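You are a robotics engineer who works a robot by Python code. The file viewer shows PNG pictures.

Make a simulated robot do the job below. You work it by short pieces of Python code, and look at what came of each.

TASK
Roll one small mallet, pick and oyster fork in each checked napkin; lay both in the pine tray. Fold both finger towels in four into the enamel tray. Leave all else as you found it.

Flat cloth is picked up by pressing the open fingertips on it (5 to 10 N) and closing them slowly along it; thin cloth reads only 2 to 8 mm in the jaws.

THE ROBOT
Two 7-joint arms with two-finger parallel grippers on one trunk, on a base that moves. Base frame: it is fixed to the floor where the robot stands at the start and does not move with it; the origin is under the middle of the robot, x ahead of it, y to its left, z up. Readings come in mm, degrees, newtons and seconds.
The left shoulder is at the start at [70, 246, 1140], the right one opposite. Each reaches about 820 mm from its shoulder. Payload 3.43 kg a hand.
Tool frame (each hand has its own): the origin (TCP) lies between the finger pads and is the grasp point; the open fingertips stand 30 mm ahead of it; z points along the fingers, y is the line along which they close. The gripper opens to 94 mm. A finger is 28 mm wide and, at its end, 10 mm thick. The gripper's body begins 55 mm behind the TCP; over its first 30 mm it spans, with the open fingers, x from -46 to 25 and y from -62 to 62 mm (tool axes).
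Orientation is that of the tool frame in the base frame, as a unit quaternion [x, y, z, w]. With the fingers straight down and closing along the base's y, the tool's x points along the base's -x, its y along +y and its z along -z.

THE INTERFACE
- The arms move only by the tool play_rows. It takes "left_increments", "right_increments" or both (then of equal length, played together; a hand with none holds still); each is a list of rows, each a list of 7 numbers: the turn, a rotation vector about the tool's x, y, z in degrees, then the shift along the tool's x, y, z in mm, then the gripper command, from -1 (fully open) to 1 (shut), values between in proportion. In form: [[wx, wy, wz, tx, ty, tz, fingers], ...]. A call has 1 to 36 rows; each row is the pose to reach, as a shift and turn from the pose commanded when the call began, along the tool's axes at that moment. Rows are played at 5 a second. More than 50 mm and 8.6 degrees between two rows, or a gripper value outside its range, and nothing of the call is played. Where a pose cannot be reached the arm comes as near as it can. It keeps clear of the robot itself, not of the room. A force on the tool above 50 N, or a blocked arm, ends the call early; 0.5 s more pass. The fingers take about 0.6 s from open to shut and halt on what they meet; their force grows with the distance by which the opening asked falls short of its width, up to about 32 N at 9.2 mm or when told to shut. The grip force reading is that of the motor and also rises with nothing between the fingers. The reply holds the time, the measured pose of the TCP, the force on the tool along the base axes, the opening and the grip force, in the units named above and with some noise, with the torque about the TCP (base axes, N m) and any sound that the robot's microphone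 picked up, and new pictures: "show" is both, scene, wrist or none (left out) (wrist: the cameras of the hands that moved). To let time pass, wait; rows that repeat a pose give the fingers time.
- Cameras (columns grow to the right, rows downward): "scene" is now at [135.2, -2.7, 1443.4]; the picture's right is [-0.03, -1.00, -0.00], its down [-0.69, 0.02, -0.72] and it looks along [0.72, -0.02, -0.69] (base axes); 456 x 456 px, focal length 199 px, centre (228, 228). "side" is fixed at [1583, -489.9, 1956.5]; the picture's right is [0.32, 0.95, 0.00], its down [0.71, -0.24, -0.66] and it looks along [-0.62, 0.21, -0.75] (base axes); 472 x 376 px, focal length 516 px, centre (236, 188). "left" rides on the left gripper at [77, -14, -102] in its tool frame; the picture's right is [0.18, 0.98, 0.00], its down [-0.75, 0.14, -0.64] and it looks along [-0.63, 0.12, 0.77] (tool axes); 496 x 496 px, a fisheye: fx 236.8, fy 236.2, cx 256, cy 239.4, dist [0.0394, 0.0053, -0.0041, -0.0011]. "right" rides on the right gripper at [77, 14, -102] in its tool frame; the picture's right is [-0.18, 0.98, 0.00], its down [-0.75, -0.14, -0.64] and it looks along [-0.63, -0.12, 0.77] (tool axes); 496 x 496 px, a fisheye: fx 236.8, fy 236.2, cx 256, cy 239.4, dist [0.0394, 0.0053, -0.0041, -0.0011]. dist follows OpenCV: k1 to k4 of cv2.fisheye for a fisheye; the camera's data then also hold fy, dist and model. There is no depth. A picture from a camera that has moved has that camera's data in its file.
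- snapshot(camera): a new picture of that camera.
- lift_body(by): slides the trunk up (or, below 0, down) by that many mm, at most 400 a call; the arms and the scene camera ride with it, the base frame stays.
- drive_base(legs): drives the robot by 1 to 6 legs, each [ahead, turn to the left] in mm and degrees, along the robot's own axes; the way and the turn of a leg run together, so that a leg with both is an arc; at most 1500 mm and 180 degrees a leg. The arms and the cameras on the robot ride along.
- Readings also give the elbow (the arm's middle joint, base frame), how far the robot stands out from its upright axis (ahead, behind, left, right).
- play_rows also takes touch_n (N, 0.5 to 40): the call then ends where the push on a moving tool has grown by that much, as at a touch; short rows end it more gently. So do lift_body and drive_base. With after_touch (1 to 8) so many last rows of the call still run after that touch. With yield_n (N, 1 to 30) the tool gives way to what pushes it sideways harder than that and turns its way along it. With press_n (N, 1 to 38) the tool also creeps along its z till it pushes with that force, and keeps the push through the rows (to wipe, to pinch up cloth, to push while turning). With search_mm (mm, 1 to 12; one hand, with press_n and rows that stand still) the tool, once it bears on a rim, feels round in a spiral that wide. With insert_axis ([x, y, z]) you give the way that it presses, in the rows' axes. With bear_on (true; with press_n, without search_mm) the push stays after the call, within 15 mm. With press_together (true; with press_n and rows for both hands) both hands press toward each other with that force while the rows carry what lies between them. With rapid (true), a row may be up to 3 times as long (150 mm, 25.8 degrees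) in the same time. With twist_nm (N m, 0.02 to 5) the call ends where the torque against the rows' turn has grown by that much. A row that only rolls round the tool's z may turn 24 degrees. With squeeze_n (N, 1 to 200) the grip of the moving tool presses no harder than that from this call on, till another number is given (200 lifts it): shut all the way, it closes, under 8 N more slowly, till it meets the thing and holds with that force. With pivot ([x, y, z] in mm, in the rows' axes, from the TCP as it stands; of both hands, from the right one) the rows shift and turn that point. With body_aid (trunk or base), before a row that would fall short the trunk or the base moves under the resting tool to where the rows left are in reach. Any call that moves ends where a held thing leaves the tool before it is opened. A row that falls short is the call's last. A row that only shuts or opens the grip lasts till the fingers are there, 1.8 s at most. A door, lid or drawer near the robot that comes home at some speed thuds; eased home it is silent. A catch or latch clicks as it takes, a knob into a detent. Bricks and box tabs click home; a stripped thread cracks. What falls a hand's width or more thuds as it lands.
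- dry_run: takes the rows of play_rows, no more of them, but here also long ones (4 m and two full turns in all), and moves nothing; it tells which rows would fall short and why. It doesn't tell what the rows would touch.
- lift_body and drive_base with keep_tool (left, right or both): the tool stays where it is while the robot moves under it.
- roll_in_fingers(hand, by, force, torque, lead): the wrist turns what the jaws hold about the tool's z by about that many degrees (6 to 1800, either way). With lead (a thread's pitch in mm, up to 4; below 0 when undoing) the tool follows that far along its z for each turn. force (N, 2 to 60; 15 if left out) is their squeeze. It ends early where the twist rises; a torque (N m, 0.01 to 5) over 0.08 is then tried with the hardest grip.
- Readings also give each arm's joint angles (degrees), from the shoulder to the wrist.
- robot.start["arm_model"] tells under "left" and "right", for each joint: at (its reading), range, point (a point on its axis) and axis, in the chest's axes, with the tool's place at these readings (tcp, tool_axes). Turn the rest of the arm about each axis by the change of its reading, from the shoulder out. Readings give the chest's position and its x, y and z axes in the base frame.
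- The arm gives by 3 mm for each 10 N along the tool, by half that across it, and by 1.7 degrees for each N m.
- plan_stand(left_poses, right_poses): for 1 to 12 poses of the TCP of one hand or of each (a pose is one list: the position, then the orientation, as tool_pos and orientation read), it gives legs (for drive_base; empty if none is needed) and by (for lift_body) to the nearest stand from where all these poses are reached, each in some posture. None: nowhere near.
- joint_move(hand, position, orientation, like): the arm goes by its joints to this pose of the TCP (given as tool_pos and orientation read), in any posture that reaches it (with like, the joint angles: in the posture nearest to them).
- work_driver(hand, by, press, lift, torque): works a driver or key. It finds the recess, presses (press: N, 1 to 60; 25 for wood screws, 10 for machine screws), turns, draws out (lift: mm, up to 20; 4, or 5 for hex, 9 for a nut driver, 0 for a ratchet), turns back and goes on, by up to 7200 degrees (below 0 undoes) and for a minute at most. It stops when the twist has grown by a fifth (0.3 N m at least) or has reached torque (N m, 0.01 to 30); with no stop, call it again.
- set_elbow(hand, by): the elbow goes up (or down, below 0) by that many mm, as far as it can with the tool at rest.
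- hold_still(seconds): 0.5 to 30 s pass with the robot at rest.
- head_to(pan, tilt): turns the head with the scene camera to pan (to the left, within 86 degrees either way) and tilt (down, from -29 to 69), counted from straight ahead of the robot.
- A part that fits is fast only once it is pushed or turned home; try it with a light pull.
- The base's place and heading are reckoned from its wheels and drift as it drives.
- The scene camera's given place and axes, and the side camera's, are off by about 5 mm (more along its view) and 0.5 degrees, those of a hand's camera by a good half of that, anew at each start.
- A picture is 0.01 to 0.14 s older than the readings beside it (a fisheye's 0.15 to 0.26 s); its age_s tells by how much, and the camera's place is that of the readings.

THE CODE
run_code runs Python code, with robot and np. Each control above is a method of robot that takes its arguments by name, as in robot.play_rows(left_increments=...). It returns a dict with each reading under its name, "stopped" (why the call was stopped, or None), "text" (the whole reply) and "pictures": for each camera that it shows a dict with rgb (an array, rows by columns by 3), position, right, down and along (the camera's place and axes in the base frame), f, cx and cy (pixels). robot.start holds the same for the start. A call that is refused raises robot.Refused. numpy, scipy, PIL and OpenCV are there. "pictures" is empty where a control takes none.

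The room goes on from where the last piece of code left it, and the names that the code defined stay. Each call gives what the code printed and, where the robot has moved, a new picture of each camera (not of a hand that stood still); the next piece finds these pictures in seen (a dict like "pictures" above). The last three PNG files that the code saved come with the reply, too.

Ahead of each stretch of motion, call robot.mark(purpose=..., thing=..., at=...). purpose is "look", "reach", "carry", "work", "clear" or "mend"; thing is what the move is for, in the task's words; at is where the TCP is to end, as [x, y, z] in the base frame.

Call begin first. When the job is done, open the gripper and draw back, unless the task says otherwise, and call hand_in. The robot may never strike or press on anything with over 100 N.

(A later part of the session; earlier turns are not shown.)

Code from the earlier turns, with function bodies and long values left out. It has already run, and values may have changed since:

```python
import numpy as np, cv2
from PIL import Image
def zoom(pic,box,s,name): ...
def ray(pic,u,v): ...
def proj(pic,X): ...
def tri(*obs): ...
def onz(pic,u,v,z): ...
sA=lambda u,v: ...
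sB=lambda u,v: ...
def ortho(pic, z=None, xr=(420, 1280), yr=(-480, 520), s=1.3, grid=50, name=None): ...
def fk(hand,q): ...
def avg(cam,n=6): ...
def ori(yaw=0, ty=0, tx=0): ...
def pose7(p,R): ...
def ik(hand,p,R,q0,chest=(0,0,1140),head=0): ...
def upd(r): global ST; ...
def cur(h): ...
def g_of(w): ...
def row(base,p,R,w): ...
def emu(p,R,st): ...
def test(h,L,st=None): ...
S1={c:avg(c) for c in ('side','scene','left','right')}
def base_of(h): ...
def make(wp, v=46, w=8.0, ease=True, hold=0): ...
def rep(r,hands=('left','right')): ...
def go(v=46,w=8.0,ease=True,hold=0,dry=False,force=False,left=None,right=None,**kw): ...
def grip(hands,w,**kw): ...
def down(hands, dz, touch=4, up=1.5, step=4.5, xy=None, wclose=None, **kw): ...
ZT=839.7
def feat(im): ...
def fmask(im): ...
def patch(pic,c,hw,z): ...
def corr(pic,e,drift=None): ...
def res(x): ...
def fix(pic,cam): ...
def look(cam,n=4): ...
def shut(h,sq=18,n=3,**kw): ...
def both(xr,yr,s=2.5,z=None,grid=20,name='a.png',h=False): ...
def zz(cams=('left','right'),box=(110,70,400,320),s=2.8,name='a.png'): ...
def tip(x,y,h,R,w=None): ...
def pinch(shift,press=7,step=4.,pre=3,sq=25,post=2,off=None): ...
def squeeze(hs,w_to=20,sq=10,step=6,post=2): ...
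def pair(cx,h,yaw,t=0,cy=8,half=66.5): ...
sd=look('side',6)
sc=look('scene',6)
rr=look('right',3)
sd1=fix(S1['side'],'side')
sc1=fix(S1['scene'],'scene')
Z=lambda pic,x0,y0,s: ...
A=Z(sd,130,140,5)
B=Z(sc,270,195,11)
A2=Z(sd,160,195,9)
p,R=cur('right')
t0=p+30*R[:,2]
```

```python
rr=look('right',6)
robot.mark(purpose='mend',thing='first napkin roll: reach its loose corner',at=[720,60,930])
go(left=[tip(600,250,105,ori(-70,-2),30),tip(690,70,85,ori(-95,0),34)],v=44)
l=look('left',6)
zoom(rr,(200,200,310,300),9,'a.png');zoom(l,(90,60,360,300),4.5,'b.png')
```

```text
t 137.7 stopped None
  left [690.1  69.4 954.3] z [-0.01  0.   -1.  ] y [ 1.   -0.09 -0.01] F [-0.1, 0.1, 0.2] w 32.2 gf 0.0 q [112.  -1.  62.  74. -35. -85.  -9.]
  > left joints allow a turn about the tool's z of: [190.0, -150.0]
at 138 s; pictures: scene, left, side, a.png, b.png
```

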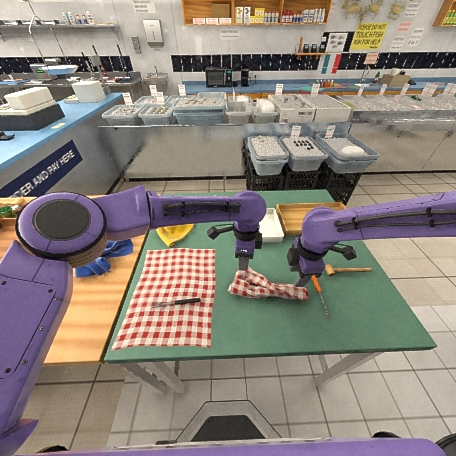

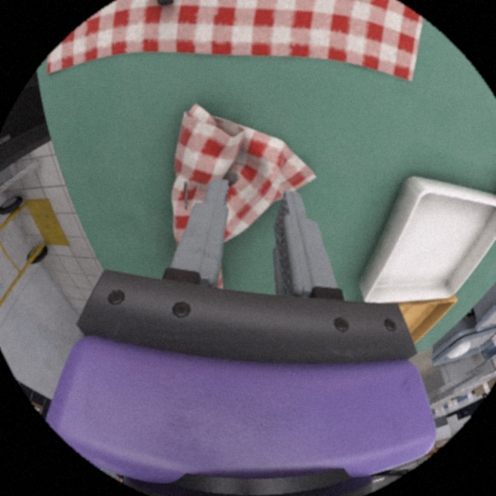

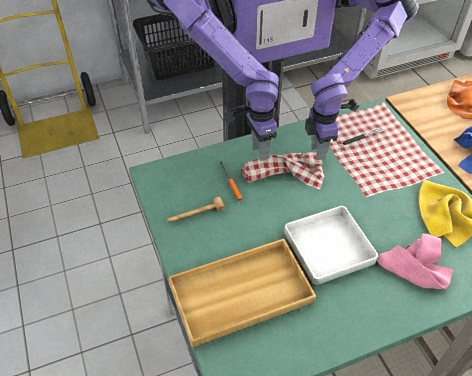

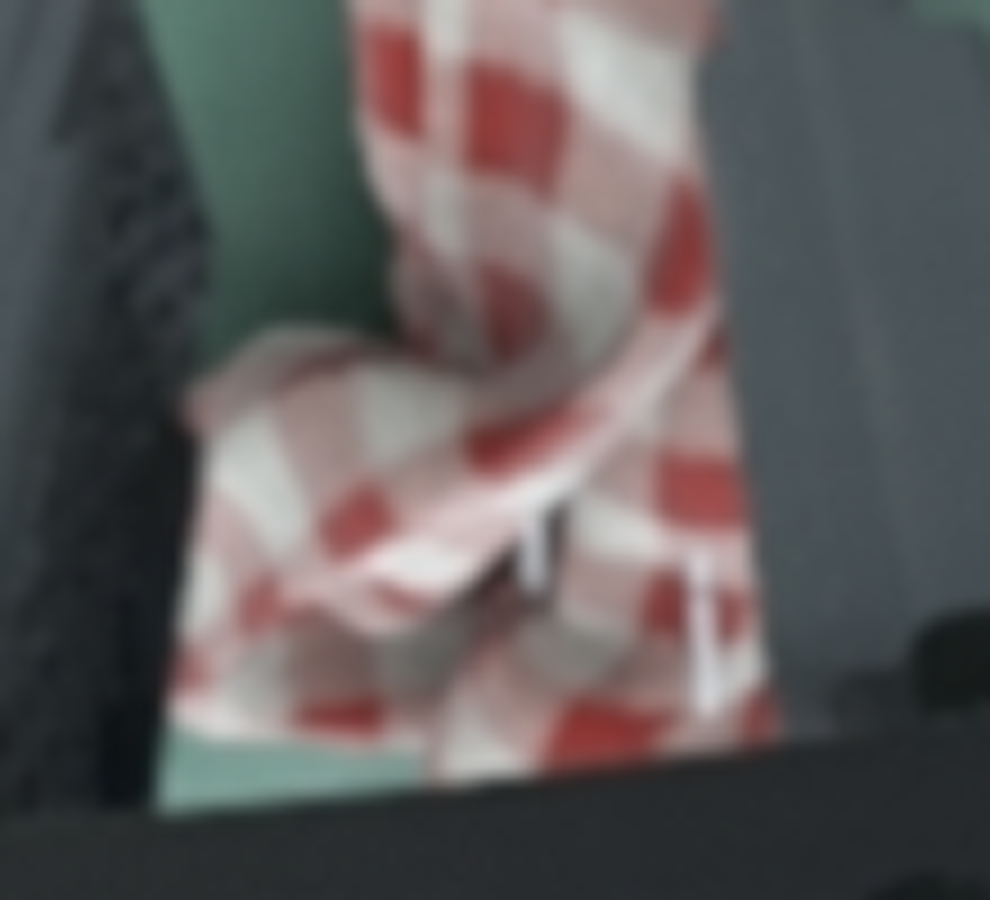

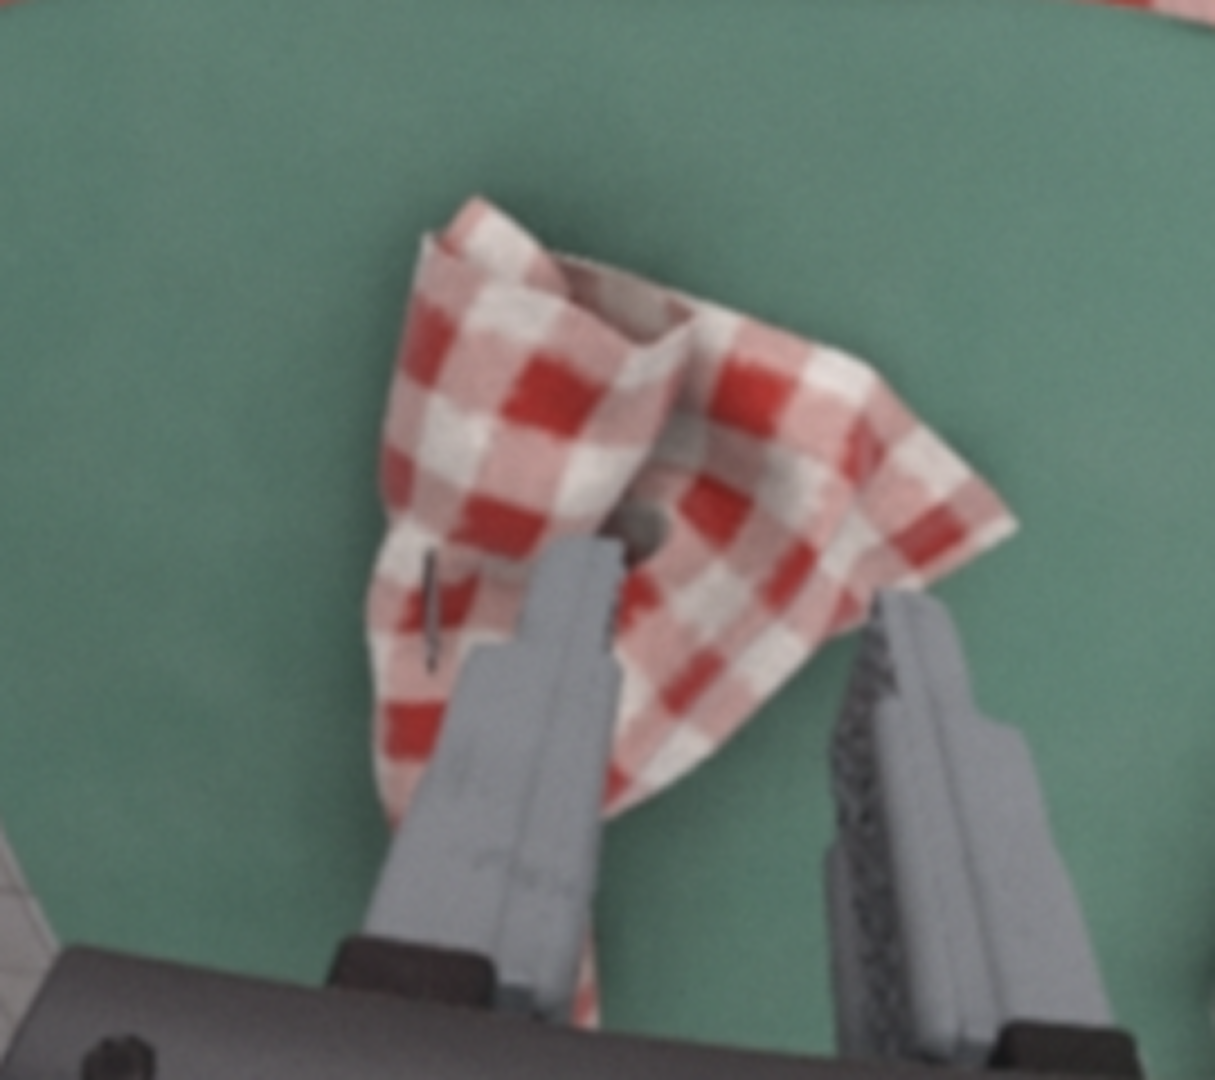

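```python
go(left=[tip(720,60,45,ori(-100),30),tip(726,58,5,ori(-102),28)],v=28)
zz(('left',),box=(100,60,400,300),s=3,name='a.png')
r=pinch({'left':(-6,1)},post=2)
zz(('left',),box=(100,60,400,300),s=3,name='b.png')
```

```text
t 139.2 stopped None
  left [727.1  58.2 874.7] z [ 0.01 -0.   -1.  ] y [ 0.98 -0.2   0.01] F [-0.3, 0.0, -0.2] w 29.1 gf 0.1 q [ 99.  -8.  60.  57. -42. -82. -22.]
  > left joints allow a turn about the tool's z of: [160.0, -170.0]
t 153.3 stopped None
  left [721.5  59.3 871.2] z [ 0.01 -0.01 -1.  ] y [ 0.98 -0.21  0.01] F [0.5, -1.1, 7.1] w 1.9 gf 31.6 q [ 99.  -7.  59.  60. -42. -80. -22.]
  > left joints allow a turn about the tool's z of: [160.0, -160.0]
at 153 s; pictures: scene, left, side, a.png, b.png
```

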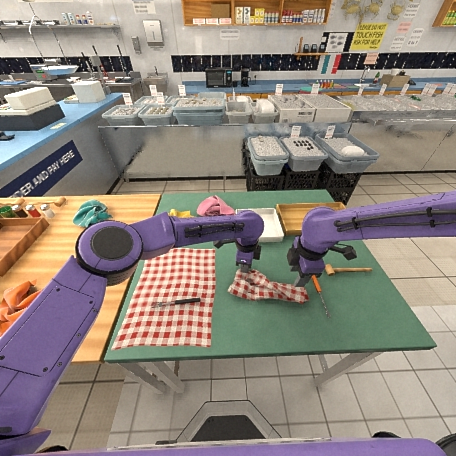

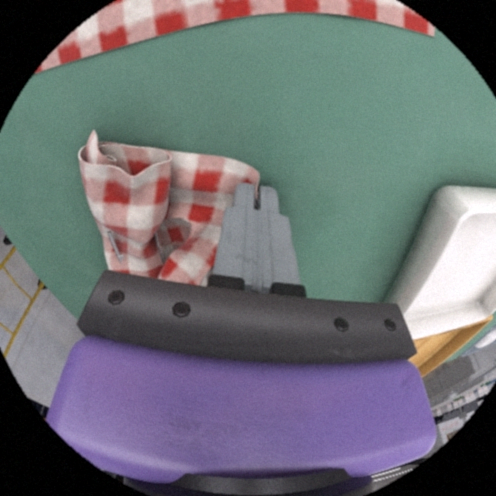

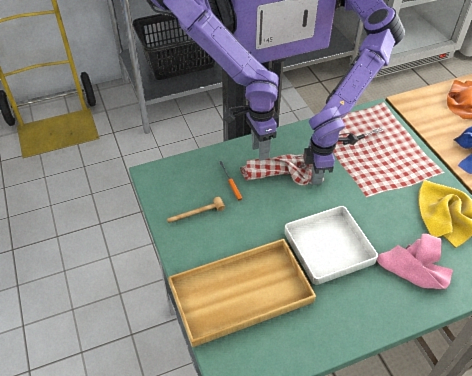

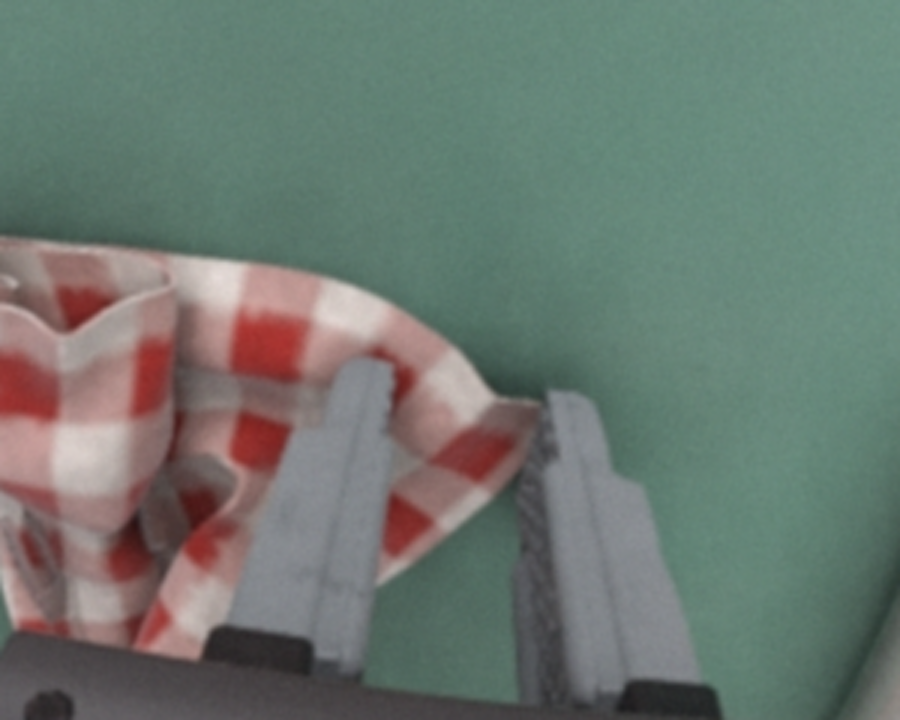

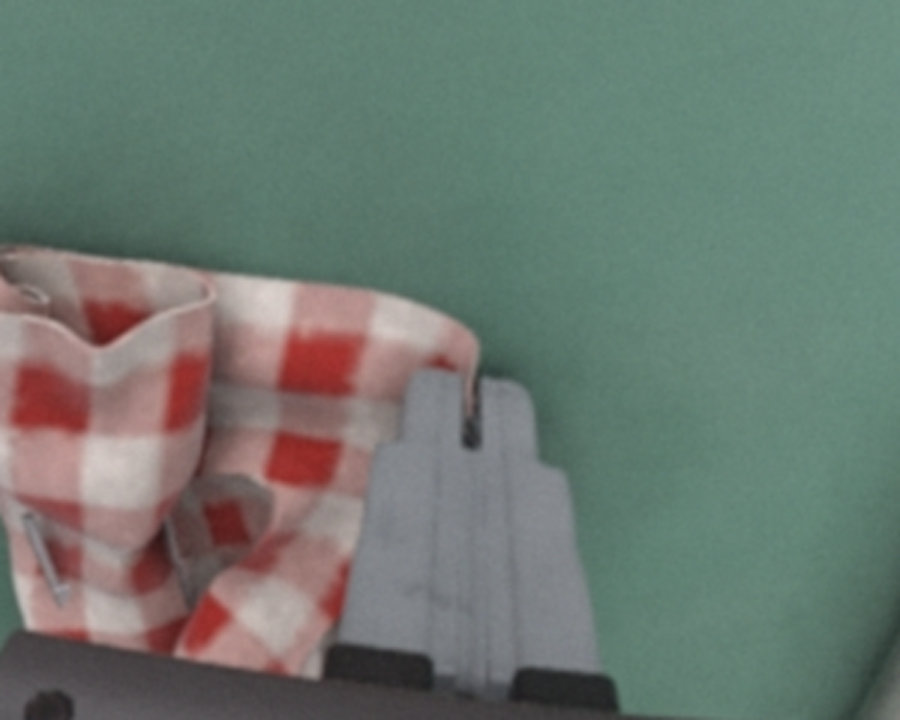

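```python
robot.mark(purpose='mend',thing='first napkin roll: wind the last turn over',at=[600,98,895])
go(left=[tip(716,62,22,ori(-101,2)),tip(690,76,52,ori(-98,8)),tip(650,90,56,ori(-96,16)),tip(620,97,40,ori(-95,22)),tip(606,99,22,ori(-95,24))],v=20,w=5)
zoom(avg('side'),(210,110,370,220),7,'a.png');zz(box=(80,40,400,300),s=2.5,name='c.png')
```

```text
t 156.0 stopped None
  left [593.1  99.3 885.8] z [ 0.4   0.01 -0.92] y [ 0.91 -0.09  0.4 ] F [-0.2, 1.4, -0.9] w 1.9 gf 31.6 q [128.  -5.  49. 114. -80. -53.  32.]
  > left joints allow a turn about the tool's z of: [200.0, -120.0]
at 156 s; pictures: scene, left, side, a.png, c.png
```

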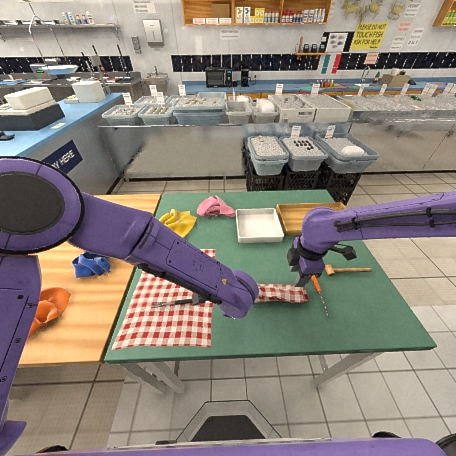

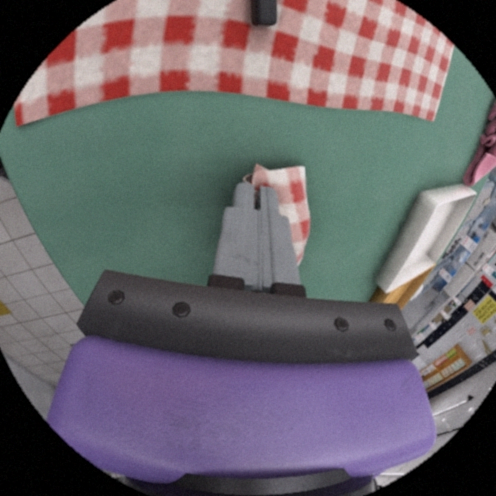

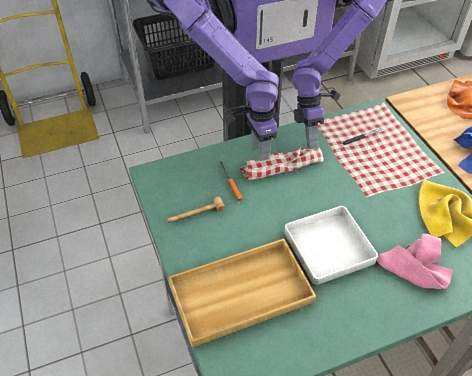

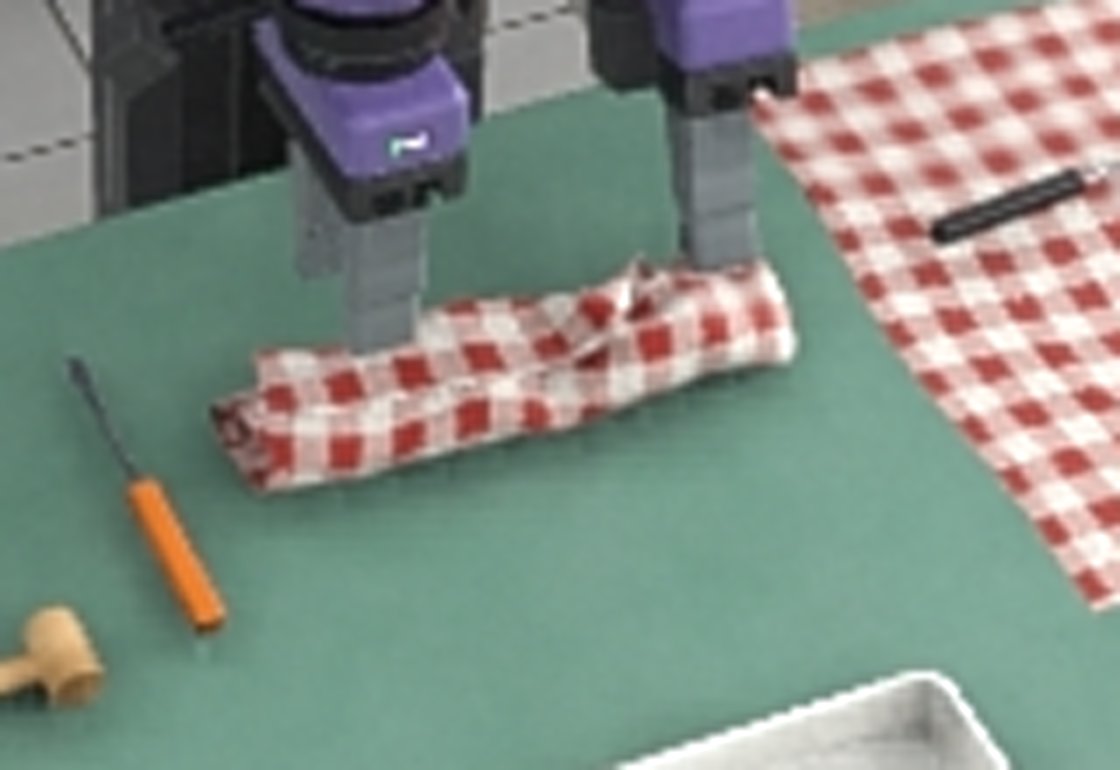

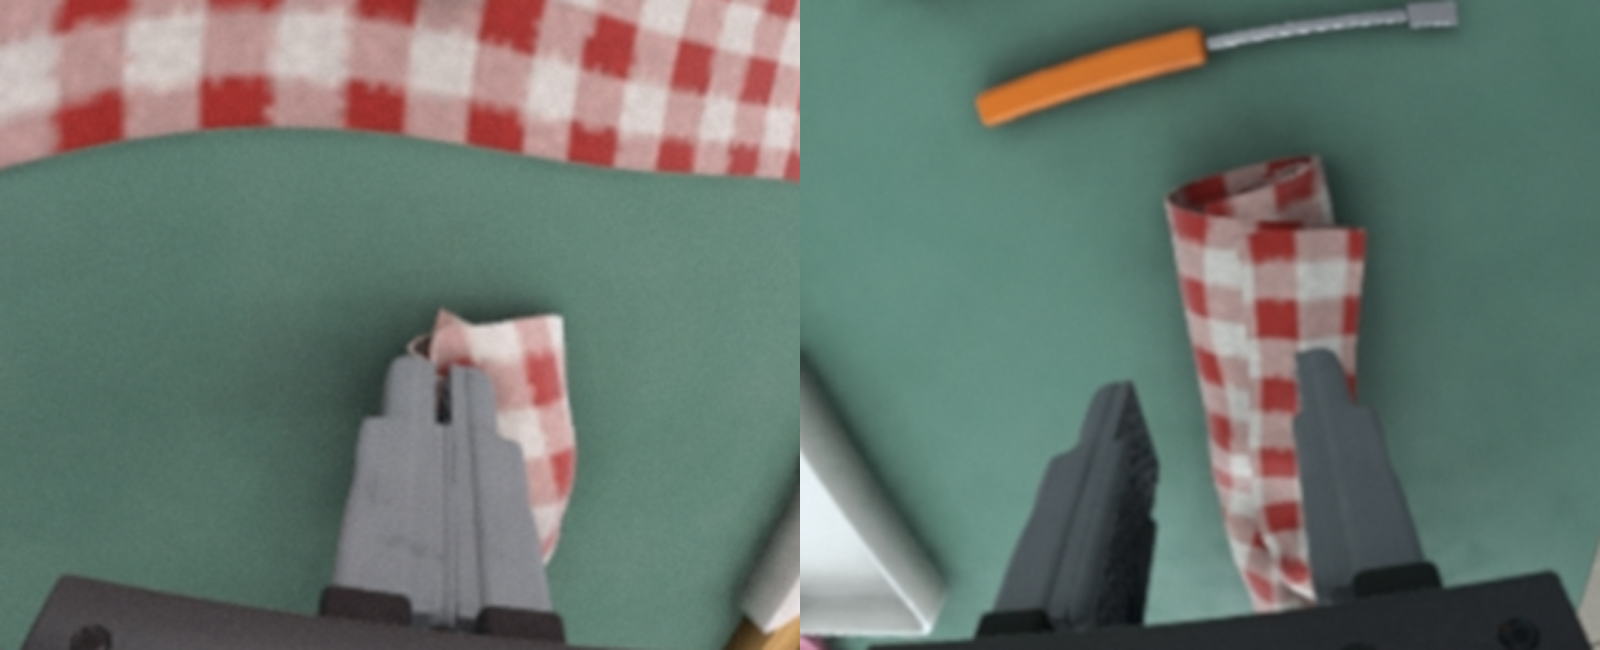

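```python
go(left=[tip(590,100,12,ori(-95,24))],v=10)
robot.mark(purpose='clear',thing='first napkin roll',at=[570,130,950])
grip('left',13)
go(left=[tip(574,103,30,ori(-95,22),15),tip(580,110,80,ori(-92,6),30)],v=30)
zoom(avg('side'),(210,110,370,220),7,'a.png')
l=look('left');rr=look('right')
a=ortho(l,xr=(530,720),yr=(-40,170),s=3.5,z=ZT+15,grid=20);b=ortho(rr,xr=(530,720),yr=(-190,20),s=3.5,z=ZT+15,grid=20)
Image.fromarray(np.hstack([a,b])).save('b.png');zoom(avg('scene'),(205,255,335,335),9,'c.png')
```

```text
t 157.4 stopped None
  left [577.9  99.5 878.6] z [ 0.41 -0.01 -0.91] y [ 0.91 -0.09  0.41] F [-0.1, 1.8, -1.3] w 1.9 gf 31.9 q [129.  -6.  48. 117. -84. -51.  37.]
  > left joints allow a turn about the tool's z of: [210.0, -130.0]
t 157.9 stopped None
  left [578.   99.7 879.6] z [ 0.41 -0.01 -0.91] y [ 0.91 -0.09  0.41] F [-0.4, 1.3, -1.7] w 13.0 gf 0.0 q [129.  -6.  48. 117. -84. -51.  37.]
  > left joints allow a turn about the tool's z of: [210.0, -130.0]
t 159.6 stopped None
  left [576.8 109.9 949.2] z [ 0.1   0.   -0.99] y [ 0.99 -0.04  0.1 ] F [-0.2, 0.5, -0.5] w 30.9 gf 0.1 q [128.   9.  57. 111. -47. -66.   9.]
  > left joints allow a turn about the tool's z of: [210.0, -150.0]
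at 160 s; pictures: scene, left, side, a.png, b.png, c.png
```

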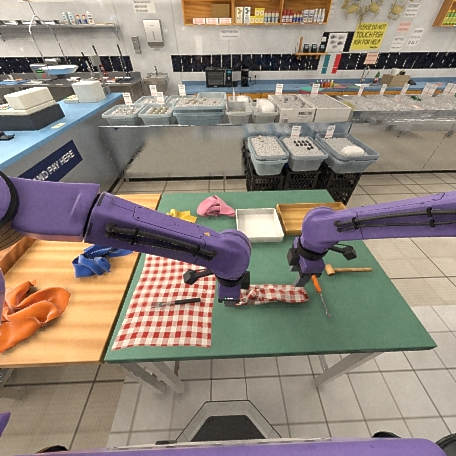

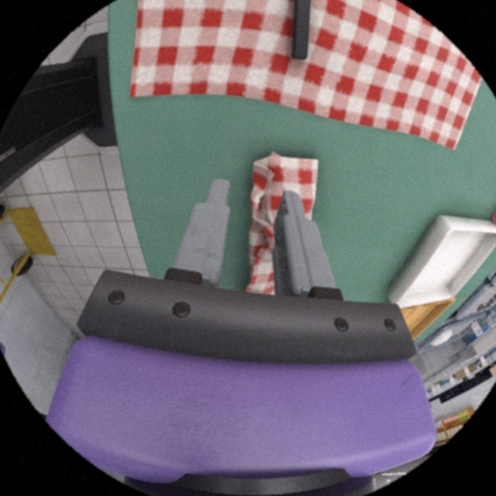

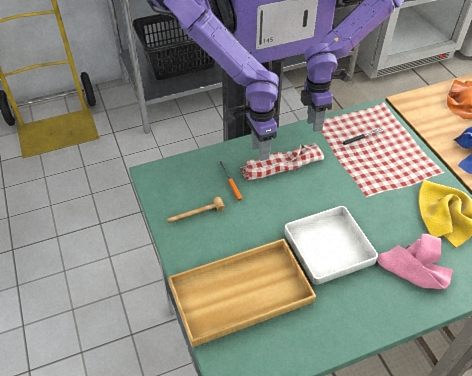

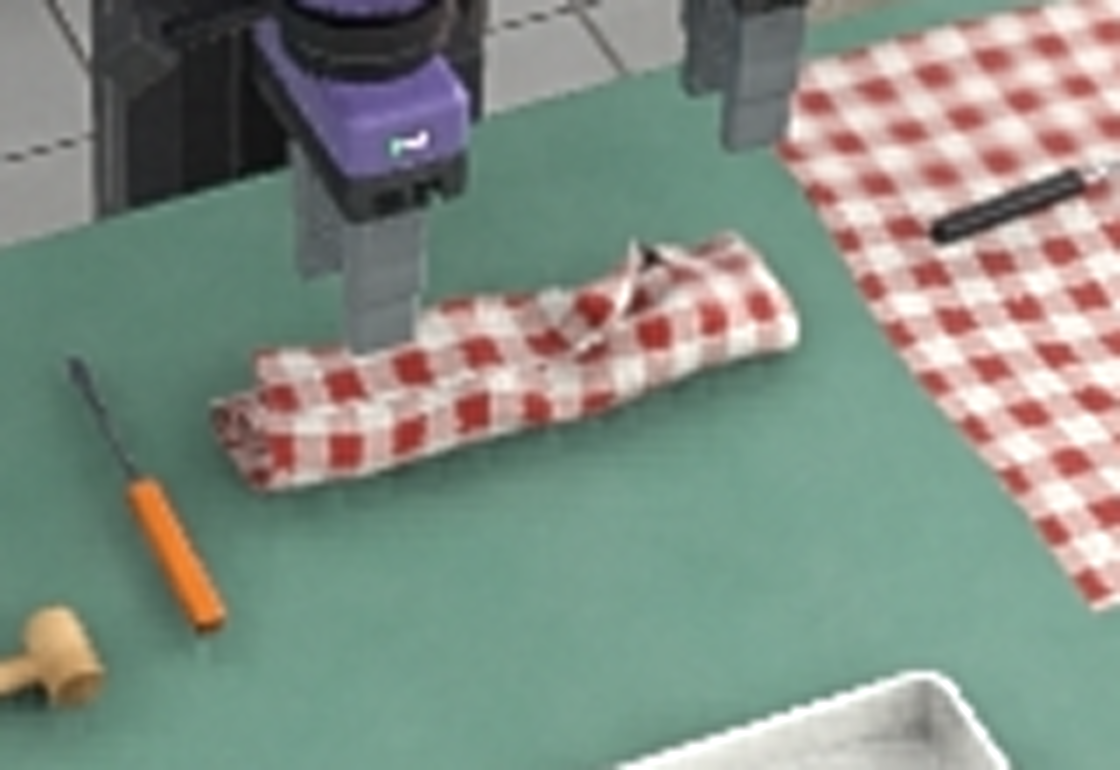

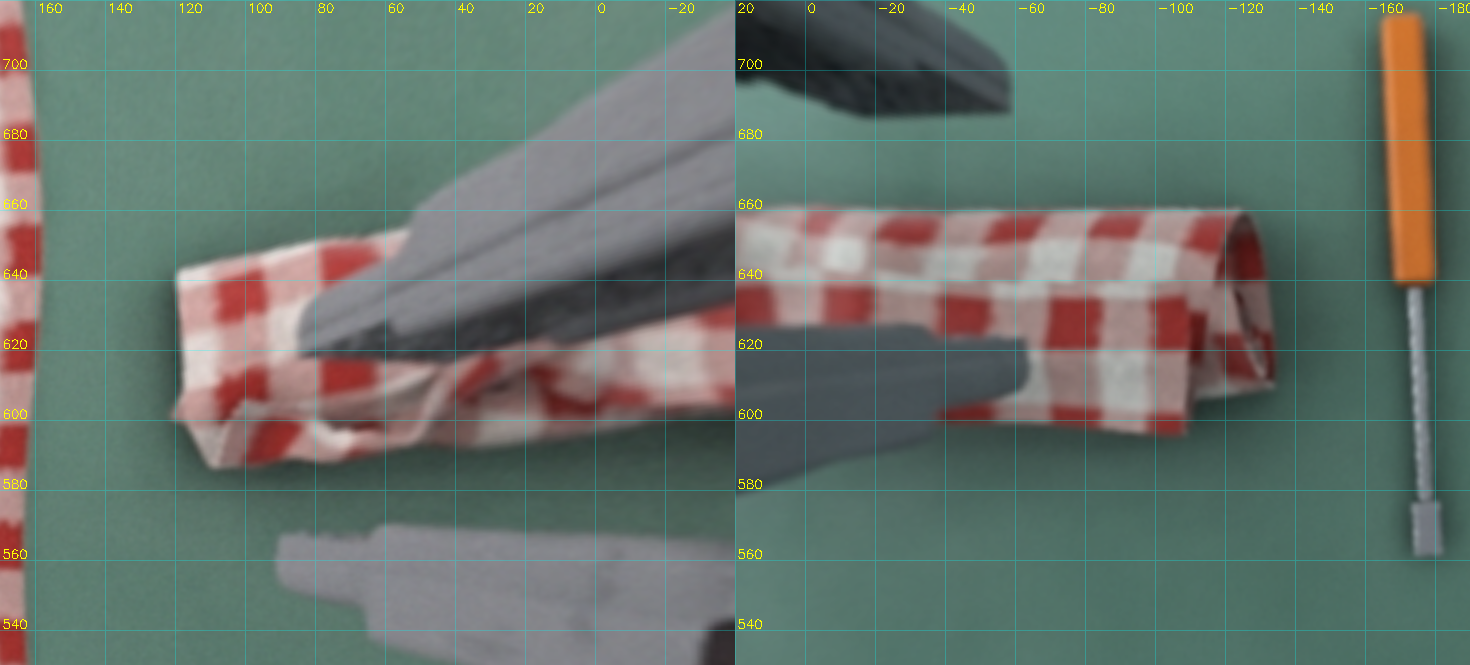

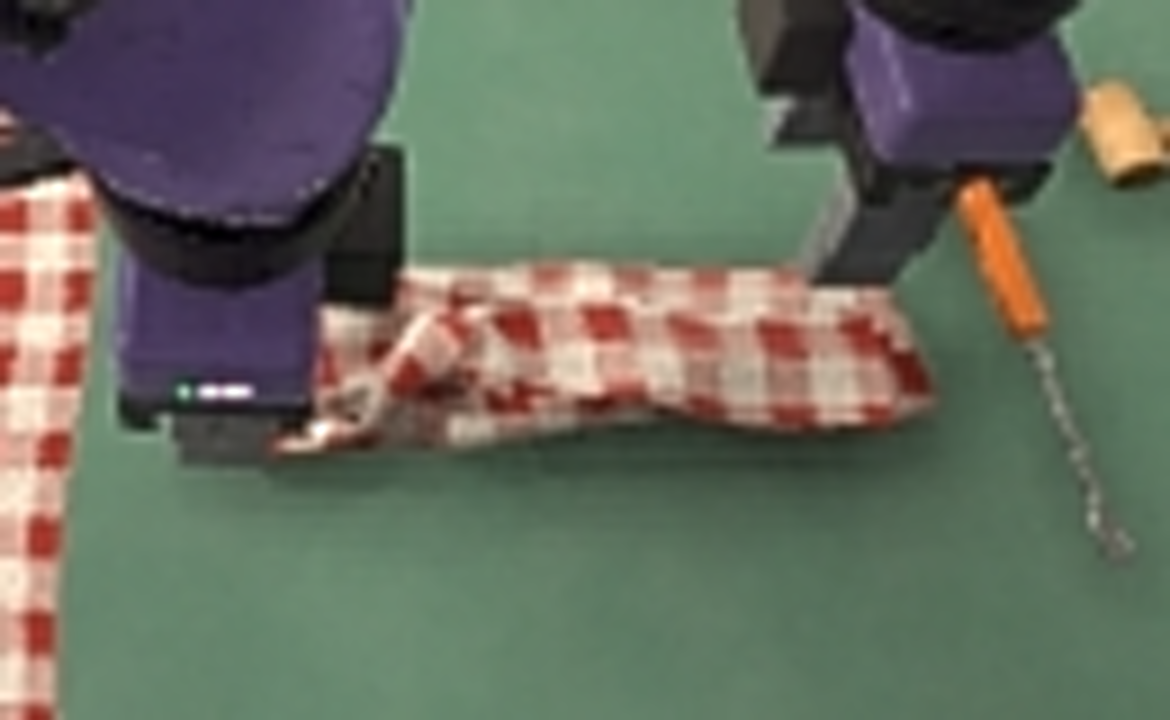

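```python
both((460,860),(-420,460),s=1.7,z=ZT+7,grid=20)
print(test('right',[tip(665,-160,60,ori(150)),tip(670,-171,2,ori(183)),tip(660,-160,70,ori(175)),tip(620,50,80,ori(130)),tip(573,251,50,ori(98)),tip(573,251,3,ori(98))]))
```

```text
Traceback (most recent call last):
  File "code56", line 3, in <module>
    print(test('right',[tip(665,-160,60,ori(150)),tip(670,-171,2,ori(183)),tip(660,-160,70,ori(175)),tip(620,50,80,ori(130)),tip(573,251,50,ori(98)),tip(573,251,3,ori(98))]))
          ~~~~^^^^^^^^^^^^^^^^^^^^^^^^^^^^^^^^^^^^^^^^^^^^^^^^^^^^^^^^^^^^^^^^^^^^^^^^^^^^^^^^^^^^^^^^^^^^^^^^^^^^^^^^^^^^^^^^^^^^^^^^^^^^^^^^^^^^^^^^^^^^^^^^^^^^^^^^^^^^^^^
  File "code6", line 18, in test
    for p,R in L:
        ^^^
ValueError: too many values to unpack (expected 2)
at 160 s; pictures: a.png
```

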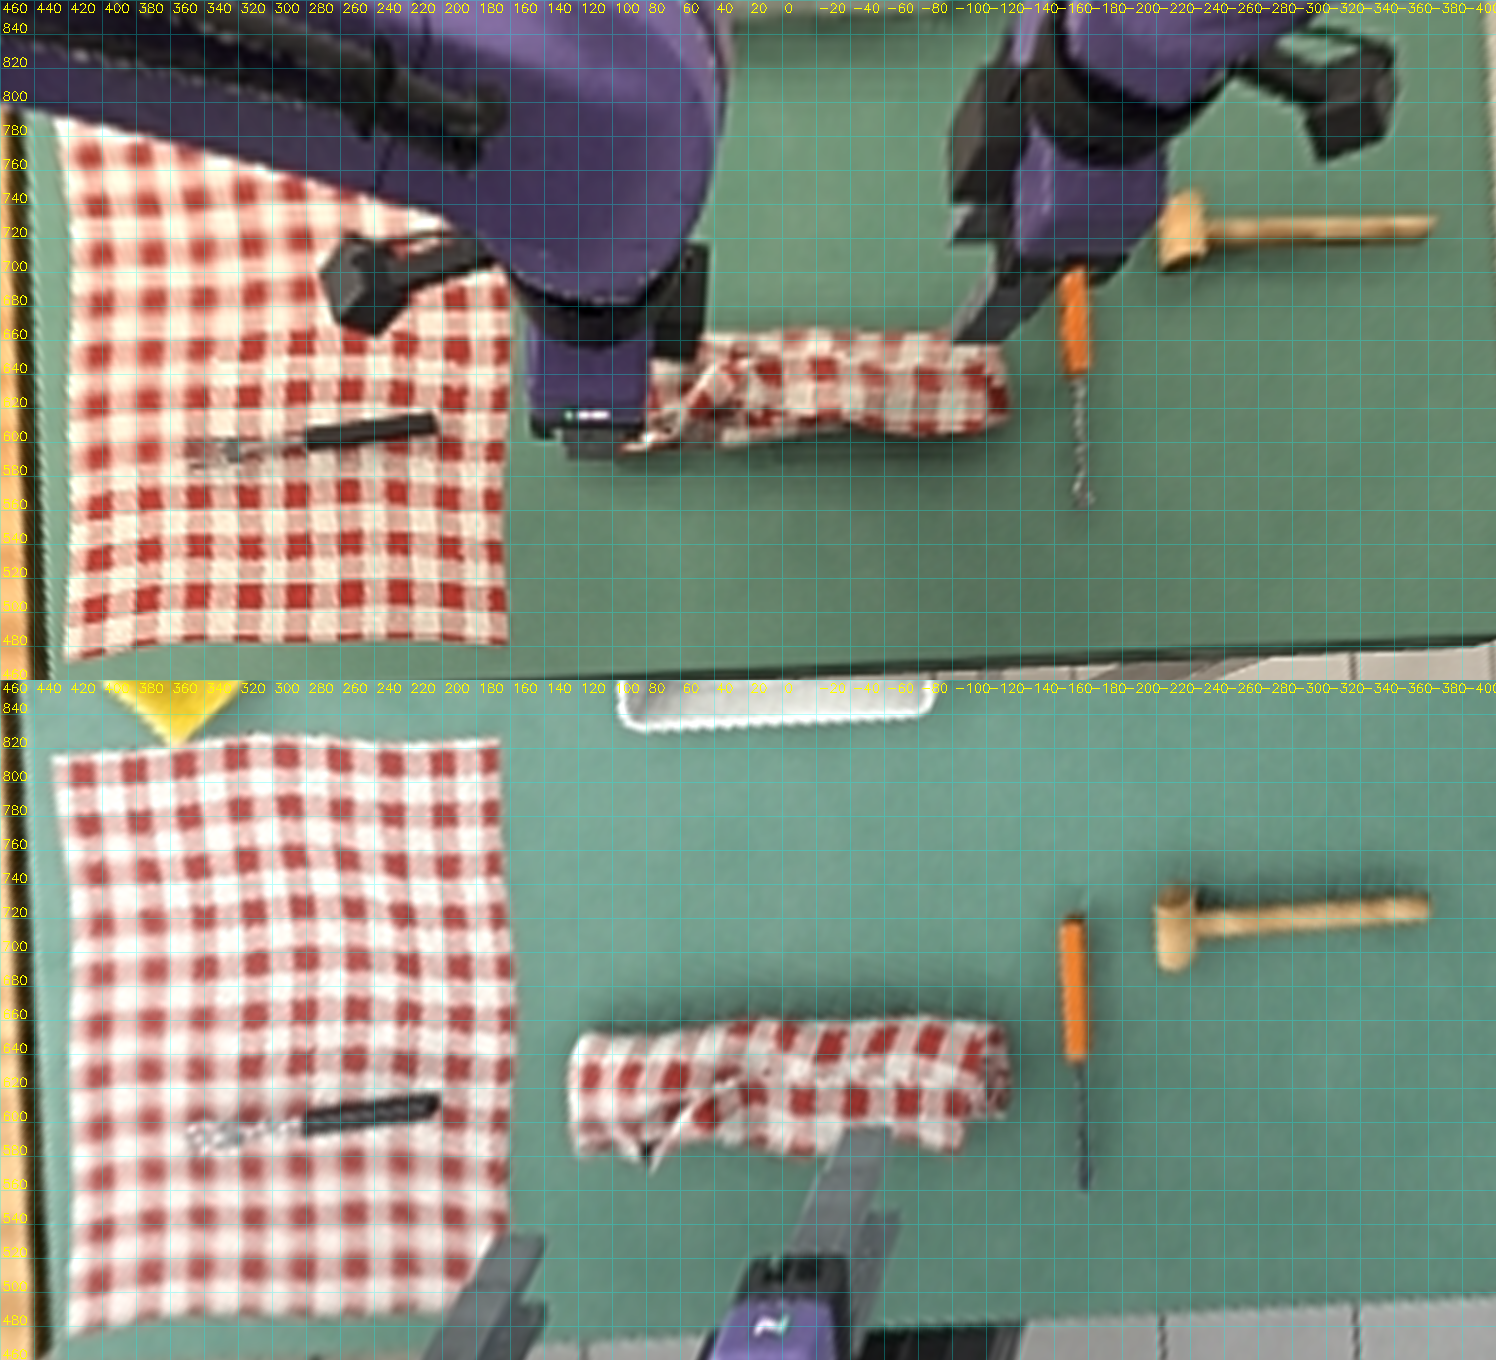

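```python
def test2(**wp):
    n=max(len(v) for v in wp.values());a={}
    for h,L in wp.items():
        L=L+[L[-1]]*(n-len(L));a[h+'_increments']=[row(cur(h),x[0],x[1],40) for x in L]
    try: return robot.dry_run(**a)['text']
    except robot.Refused as e: return 'REF '+str(e)
park=[tip(560,300,115,ori(-88)),tip(540,510,115,ori(-88))]
print(test2(left=park,right=[tip(665,-160,60,ori(150)),tip(670,-171,2,ori(183)),tip(660,-160,70,ori(175)),tip(620,50,80,ori(130)),tip(573,251,50,ori(98)),tip(573,251,3,ori(98)),tip(573,251,60,ori(98)),tip(725,-275,60,ori(92)),tip(725,-275,3,ori(92)),tip(725,-275,70,ori(92)),tip(577,329,60,ori(98)),tip(577,329,8,ori(98))]))
print(test2(left=[tip(560,250,90,ori(-88)),tip(497,382,60,ori(-84)),tip(497,382,2,ori(-84)),tip(610,395,25,ori(-82,-40)),tip(790,385,40,ori(-86)),tip(790,385,2,ori(-86))],
            right=[tip(560,50,90,ori(92)),tip(500,205,60,ori(90)),tip(500,205,2,ori(90)),tip(650,225,25,ori(98,-40)),tip(795,210,40,ori(90)),tip(795,210,2,ori(90))]))
```

```text
every row is in reach
right hand would fall short: row 4, 5, 6 (row 4: joint 2 at its end (1 is at the shoulder); short by 16.0 mm and 4.0 degrees; no clear posture reaches the last pose from here; it does with the base 100.0 mm ahead and 0.0 to the left and the trunk moved by -150.0; it does with the tool turned by [0.0, -30.0, 0.0] degrees about the base axes; with body_aid the robot looks for a place from which the rows are in reach)
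at 160 s; pictures: scene, side
```

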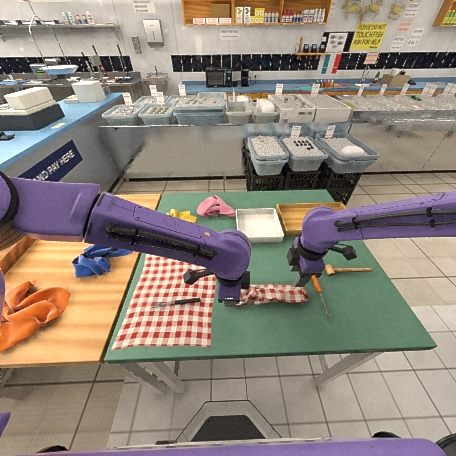

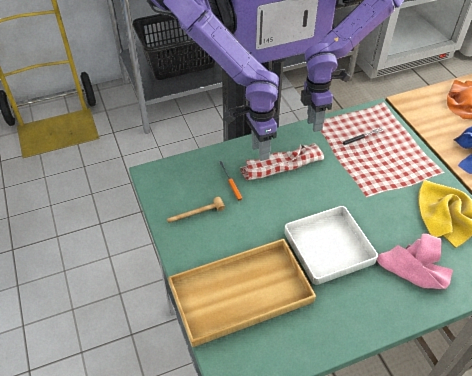

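```python
robot.mark(purpose='reach',thing='pick',at=[670,-171,871])
go(left=[tip(560,300,115,ori(-88),28),tip(545,470,115,ori(-88),28),tip(540,510,115,ori(-88),28)],
   right=[tip(660,-150,70,ori(150),36),tip(669,-171,35,ori(183),34),tip(669.5,-171,1.6,ori(183),34)],v=44)
zz(('right',),box=(120,80,380,300),s=3,name='a.png')
```

```text
t 163.1 stopped None
  left [537.6 510.  985.6] z [ 0.  0. -1.] y [1.   0.04 0.  ] F [-0.3, -0.2, -0.4] w 27.8 gf 0.1 q [ 151.   98.   38.  127.  -46. -126.  -13.]
  right [ 669.6 -170.6  871.9] z [-0.   -0.01 -1.  ] y [ 0.05 -1.    0.01] F [0.7, -0.9, 0.4] w 33.0 gf 0.1 q [ 125.   53.   33.  108.  -58.  -70. -120.]
  > left joints allow a turn about the tool's z of: [160.0, -180.0]
  > right joints allow a turn about the tool's z of: [360.0, -50.0]
at 163 s; pictures: scene, right, left, side, a.png
```

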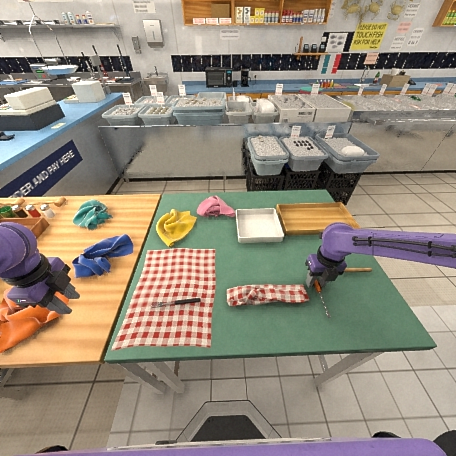

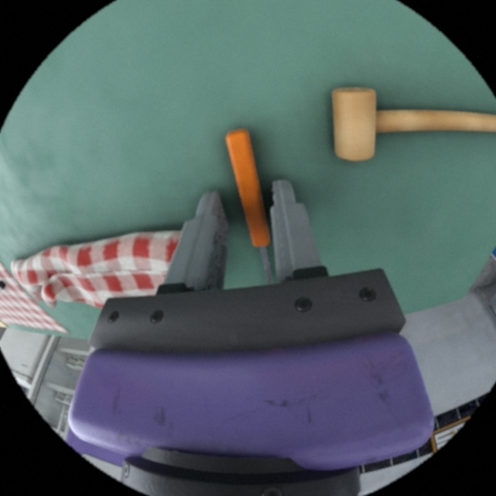

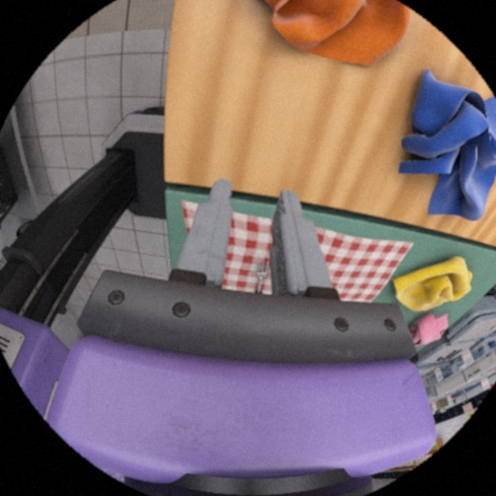

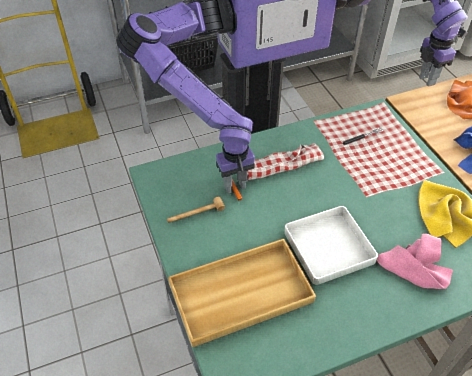

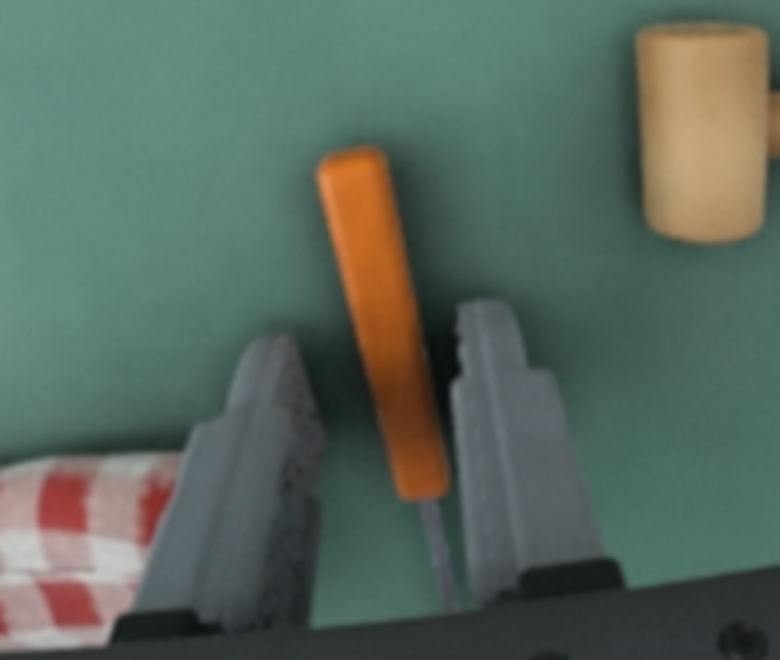

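```python
shut('right',sq=18,n=1)
robot.mark(purpose='carry',thing='pick',at=[574.5,252,873])
go(right=[tip(669,-170,40,ori(181)),tip(655,-80,82,ori(160)),tip(615,100,82,ori(122)),tip(577,240,40,ori(99)),tip(574.5,252,3.6,ori(98))],v=44)
grip('right',18)
robot.mark(purpose='reach',thing='small mallet',at=[725,-276,872])
go(right=[tip(574.5,250,35,ori(98),19),tip(610,140,80,ori(97),30),tip(700,-170,80,ori(93),38),tip(724,-270,45,ori(92),38),tip(725,-276,2.5,ori(92),36)],v=46)
both((520,660),(150,450),s=3,z=ZT+7)
```

```text
t 164.9 stopped None
  right [ 670.  -171.   871.6] z [-0.   -0.01 -1.  ] y [ 0.06 -1.    0.01] F [0.6, -0.9, 0.5] w 11.2 gf 15.4 q [ 125.   53.   33.  108.  -58.  -70. -121.]
  > right joints allow a turn about the tool's z of: [360.0, -50.0]
t 168.6 stopped None
  right [574.9 252.2 874.4] z [ 0.  0. -1.] y [-0.99 -0.14 -0.  ] F [-0.2, -0.4, 0.2] w 11.2 gf 15.8 q [120. -18.  50.  85. -30. -59.  -4.]
  > right joints allow a turn about the tool's z of: [10.0, -200.0]
t 169.1 stopped None
  right [575.2 252.2 874.4] z [ 0.  0. -1.] y [-0.99 -0.14 -0.  ] F [-0.1, -0.5, 0.0] w 18.2 gf 0.0 q [120. -18.  50.  85. -30. -59.  -4.]
  > right joints allow a turn about the tool's z of: [10.0, -200.0]
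t 172.8 stopped None
  right [ 725.  -276.3  872.8] z [-0.  0. -1.] y [-1.   -0.03  0.  ] F [-0.1, 0.0, 0.2] w 36.3 gf 0.2 q [124.  54.  28.  88. -47. -70. -53.]
  > right joints allow a turn about the tool's z of: [290.0, -130.0]
at 173 s; pictures: scene, right, side, a.png
```

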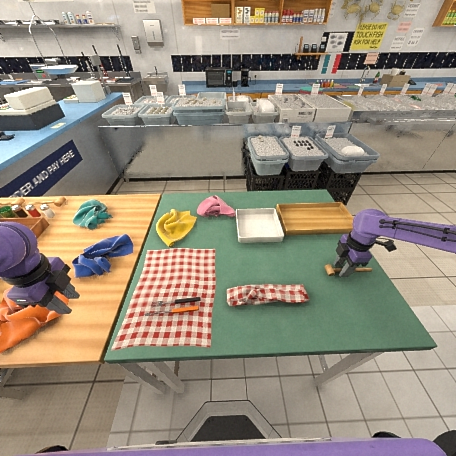

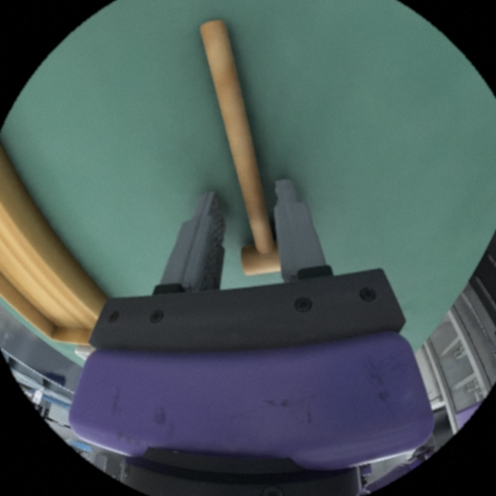

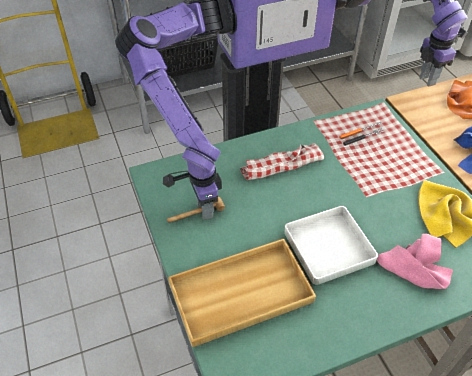

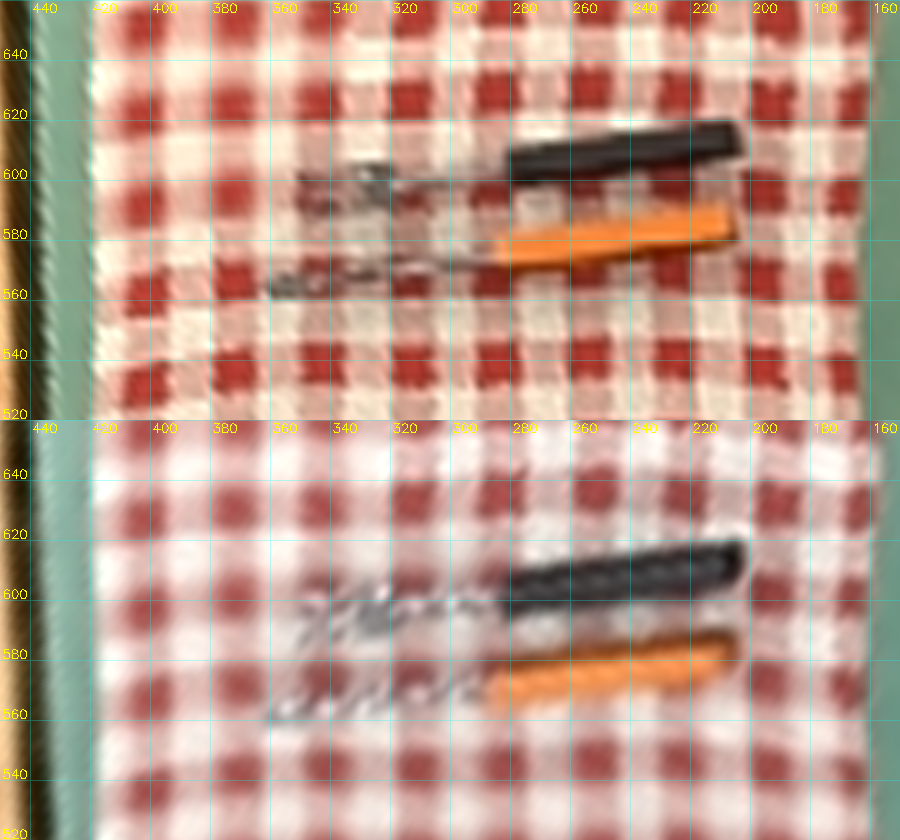

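```python
shut('right',sq=22,n=1)
robot.mark(purpose='carry',thing='small mallet',at=[581,328,878])
go(right=[tip(724,-272,40,ori(92)),tip(695,-150,82,ori(93)),tip(625,120,82,ori(96)),tip(583,315,42,ori(98)),tip(581,328,9,ori(98))],v=44,hold=1)
grip('right',20)
robot.mark(purpose='reach',thing='checked napkin, near edge',at=[503,205,875])
go(right=[tip(581,326,40,ori(98),22),tip(545,250,62,ori(95),28),tip(506,207,35,ori(91),29),tip(502,205,5,ori(91),29)],
   left=[tip(537,505,113,ori(-88),28),tip(520,450,85,ori(-85,-3),28),tip(500,390,38,ori(-83),29),tip(498,385,5,ori(-83),29)],v=40,dry=True)
```

```text
t 174.2 stopped None
  right [ 725.3 -276.3  873.6] z [-0.  0. -1.] y [-1.   -0.03  0.  ] F [-0.5, -0.6, 0.6] w 10.7 gf 21.4 q [124.  54.  28.  88. -47. -70. -53.]
  > right joints allow a turn about the tool's z of: [290.0, -130.0]
t 179.0 stopped None
  right [579.5 328.5 875.8] z [ 0.   -0.01 -1.  ] y [-0.99 -0.14 -0.  ] F [-0.3, -0.4, -0.1] w 10.7 gf 20.3 q [ 99. -23.  66.  62. -45. -84.   9.]
  > right joints allow a turn about the tool's z of: [0.0, -190.0]
t 179.6 stopped None
  right [580.7 328.7 876.7] z [ 0.   -0.01 -1.  ] y [-0.99 -0.14 -0.  ] F [-0.1, -0.4, 0.0] w 19.7 gf 0.1 q [ 99. -23.  66.  62. -45. -84.   9.]
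  > right joints allow a turn about the tool's z of: [0.0, -190.0]
8 every row is in reach
at 180 s; pictures: scene, right, side
```

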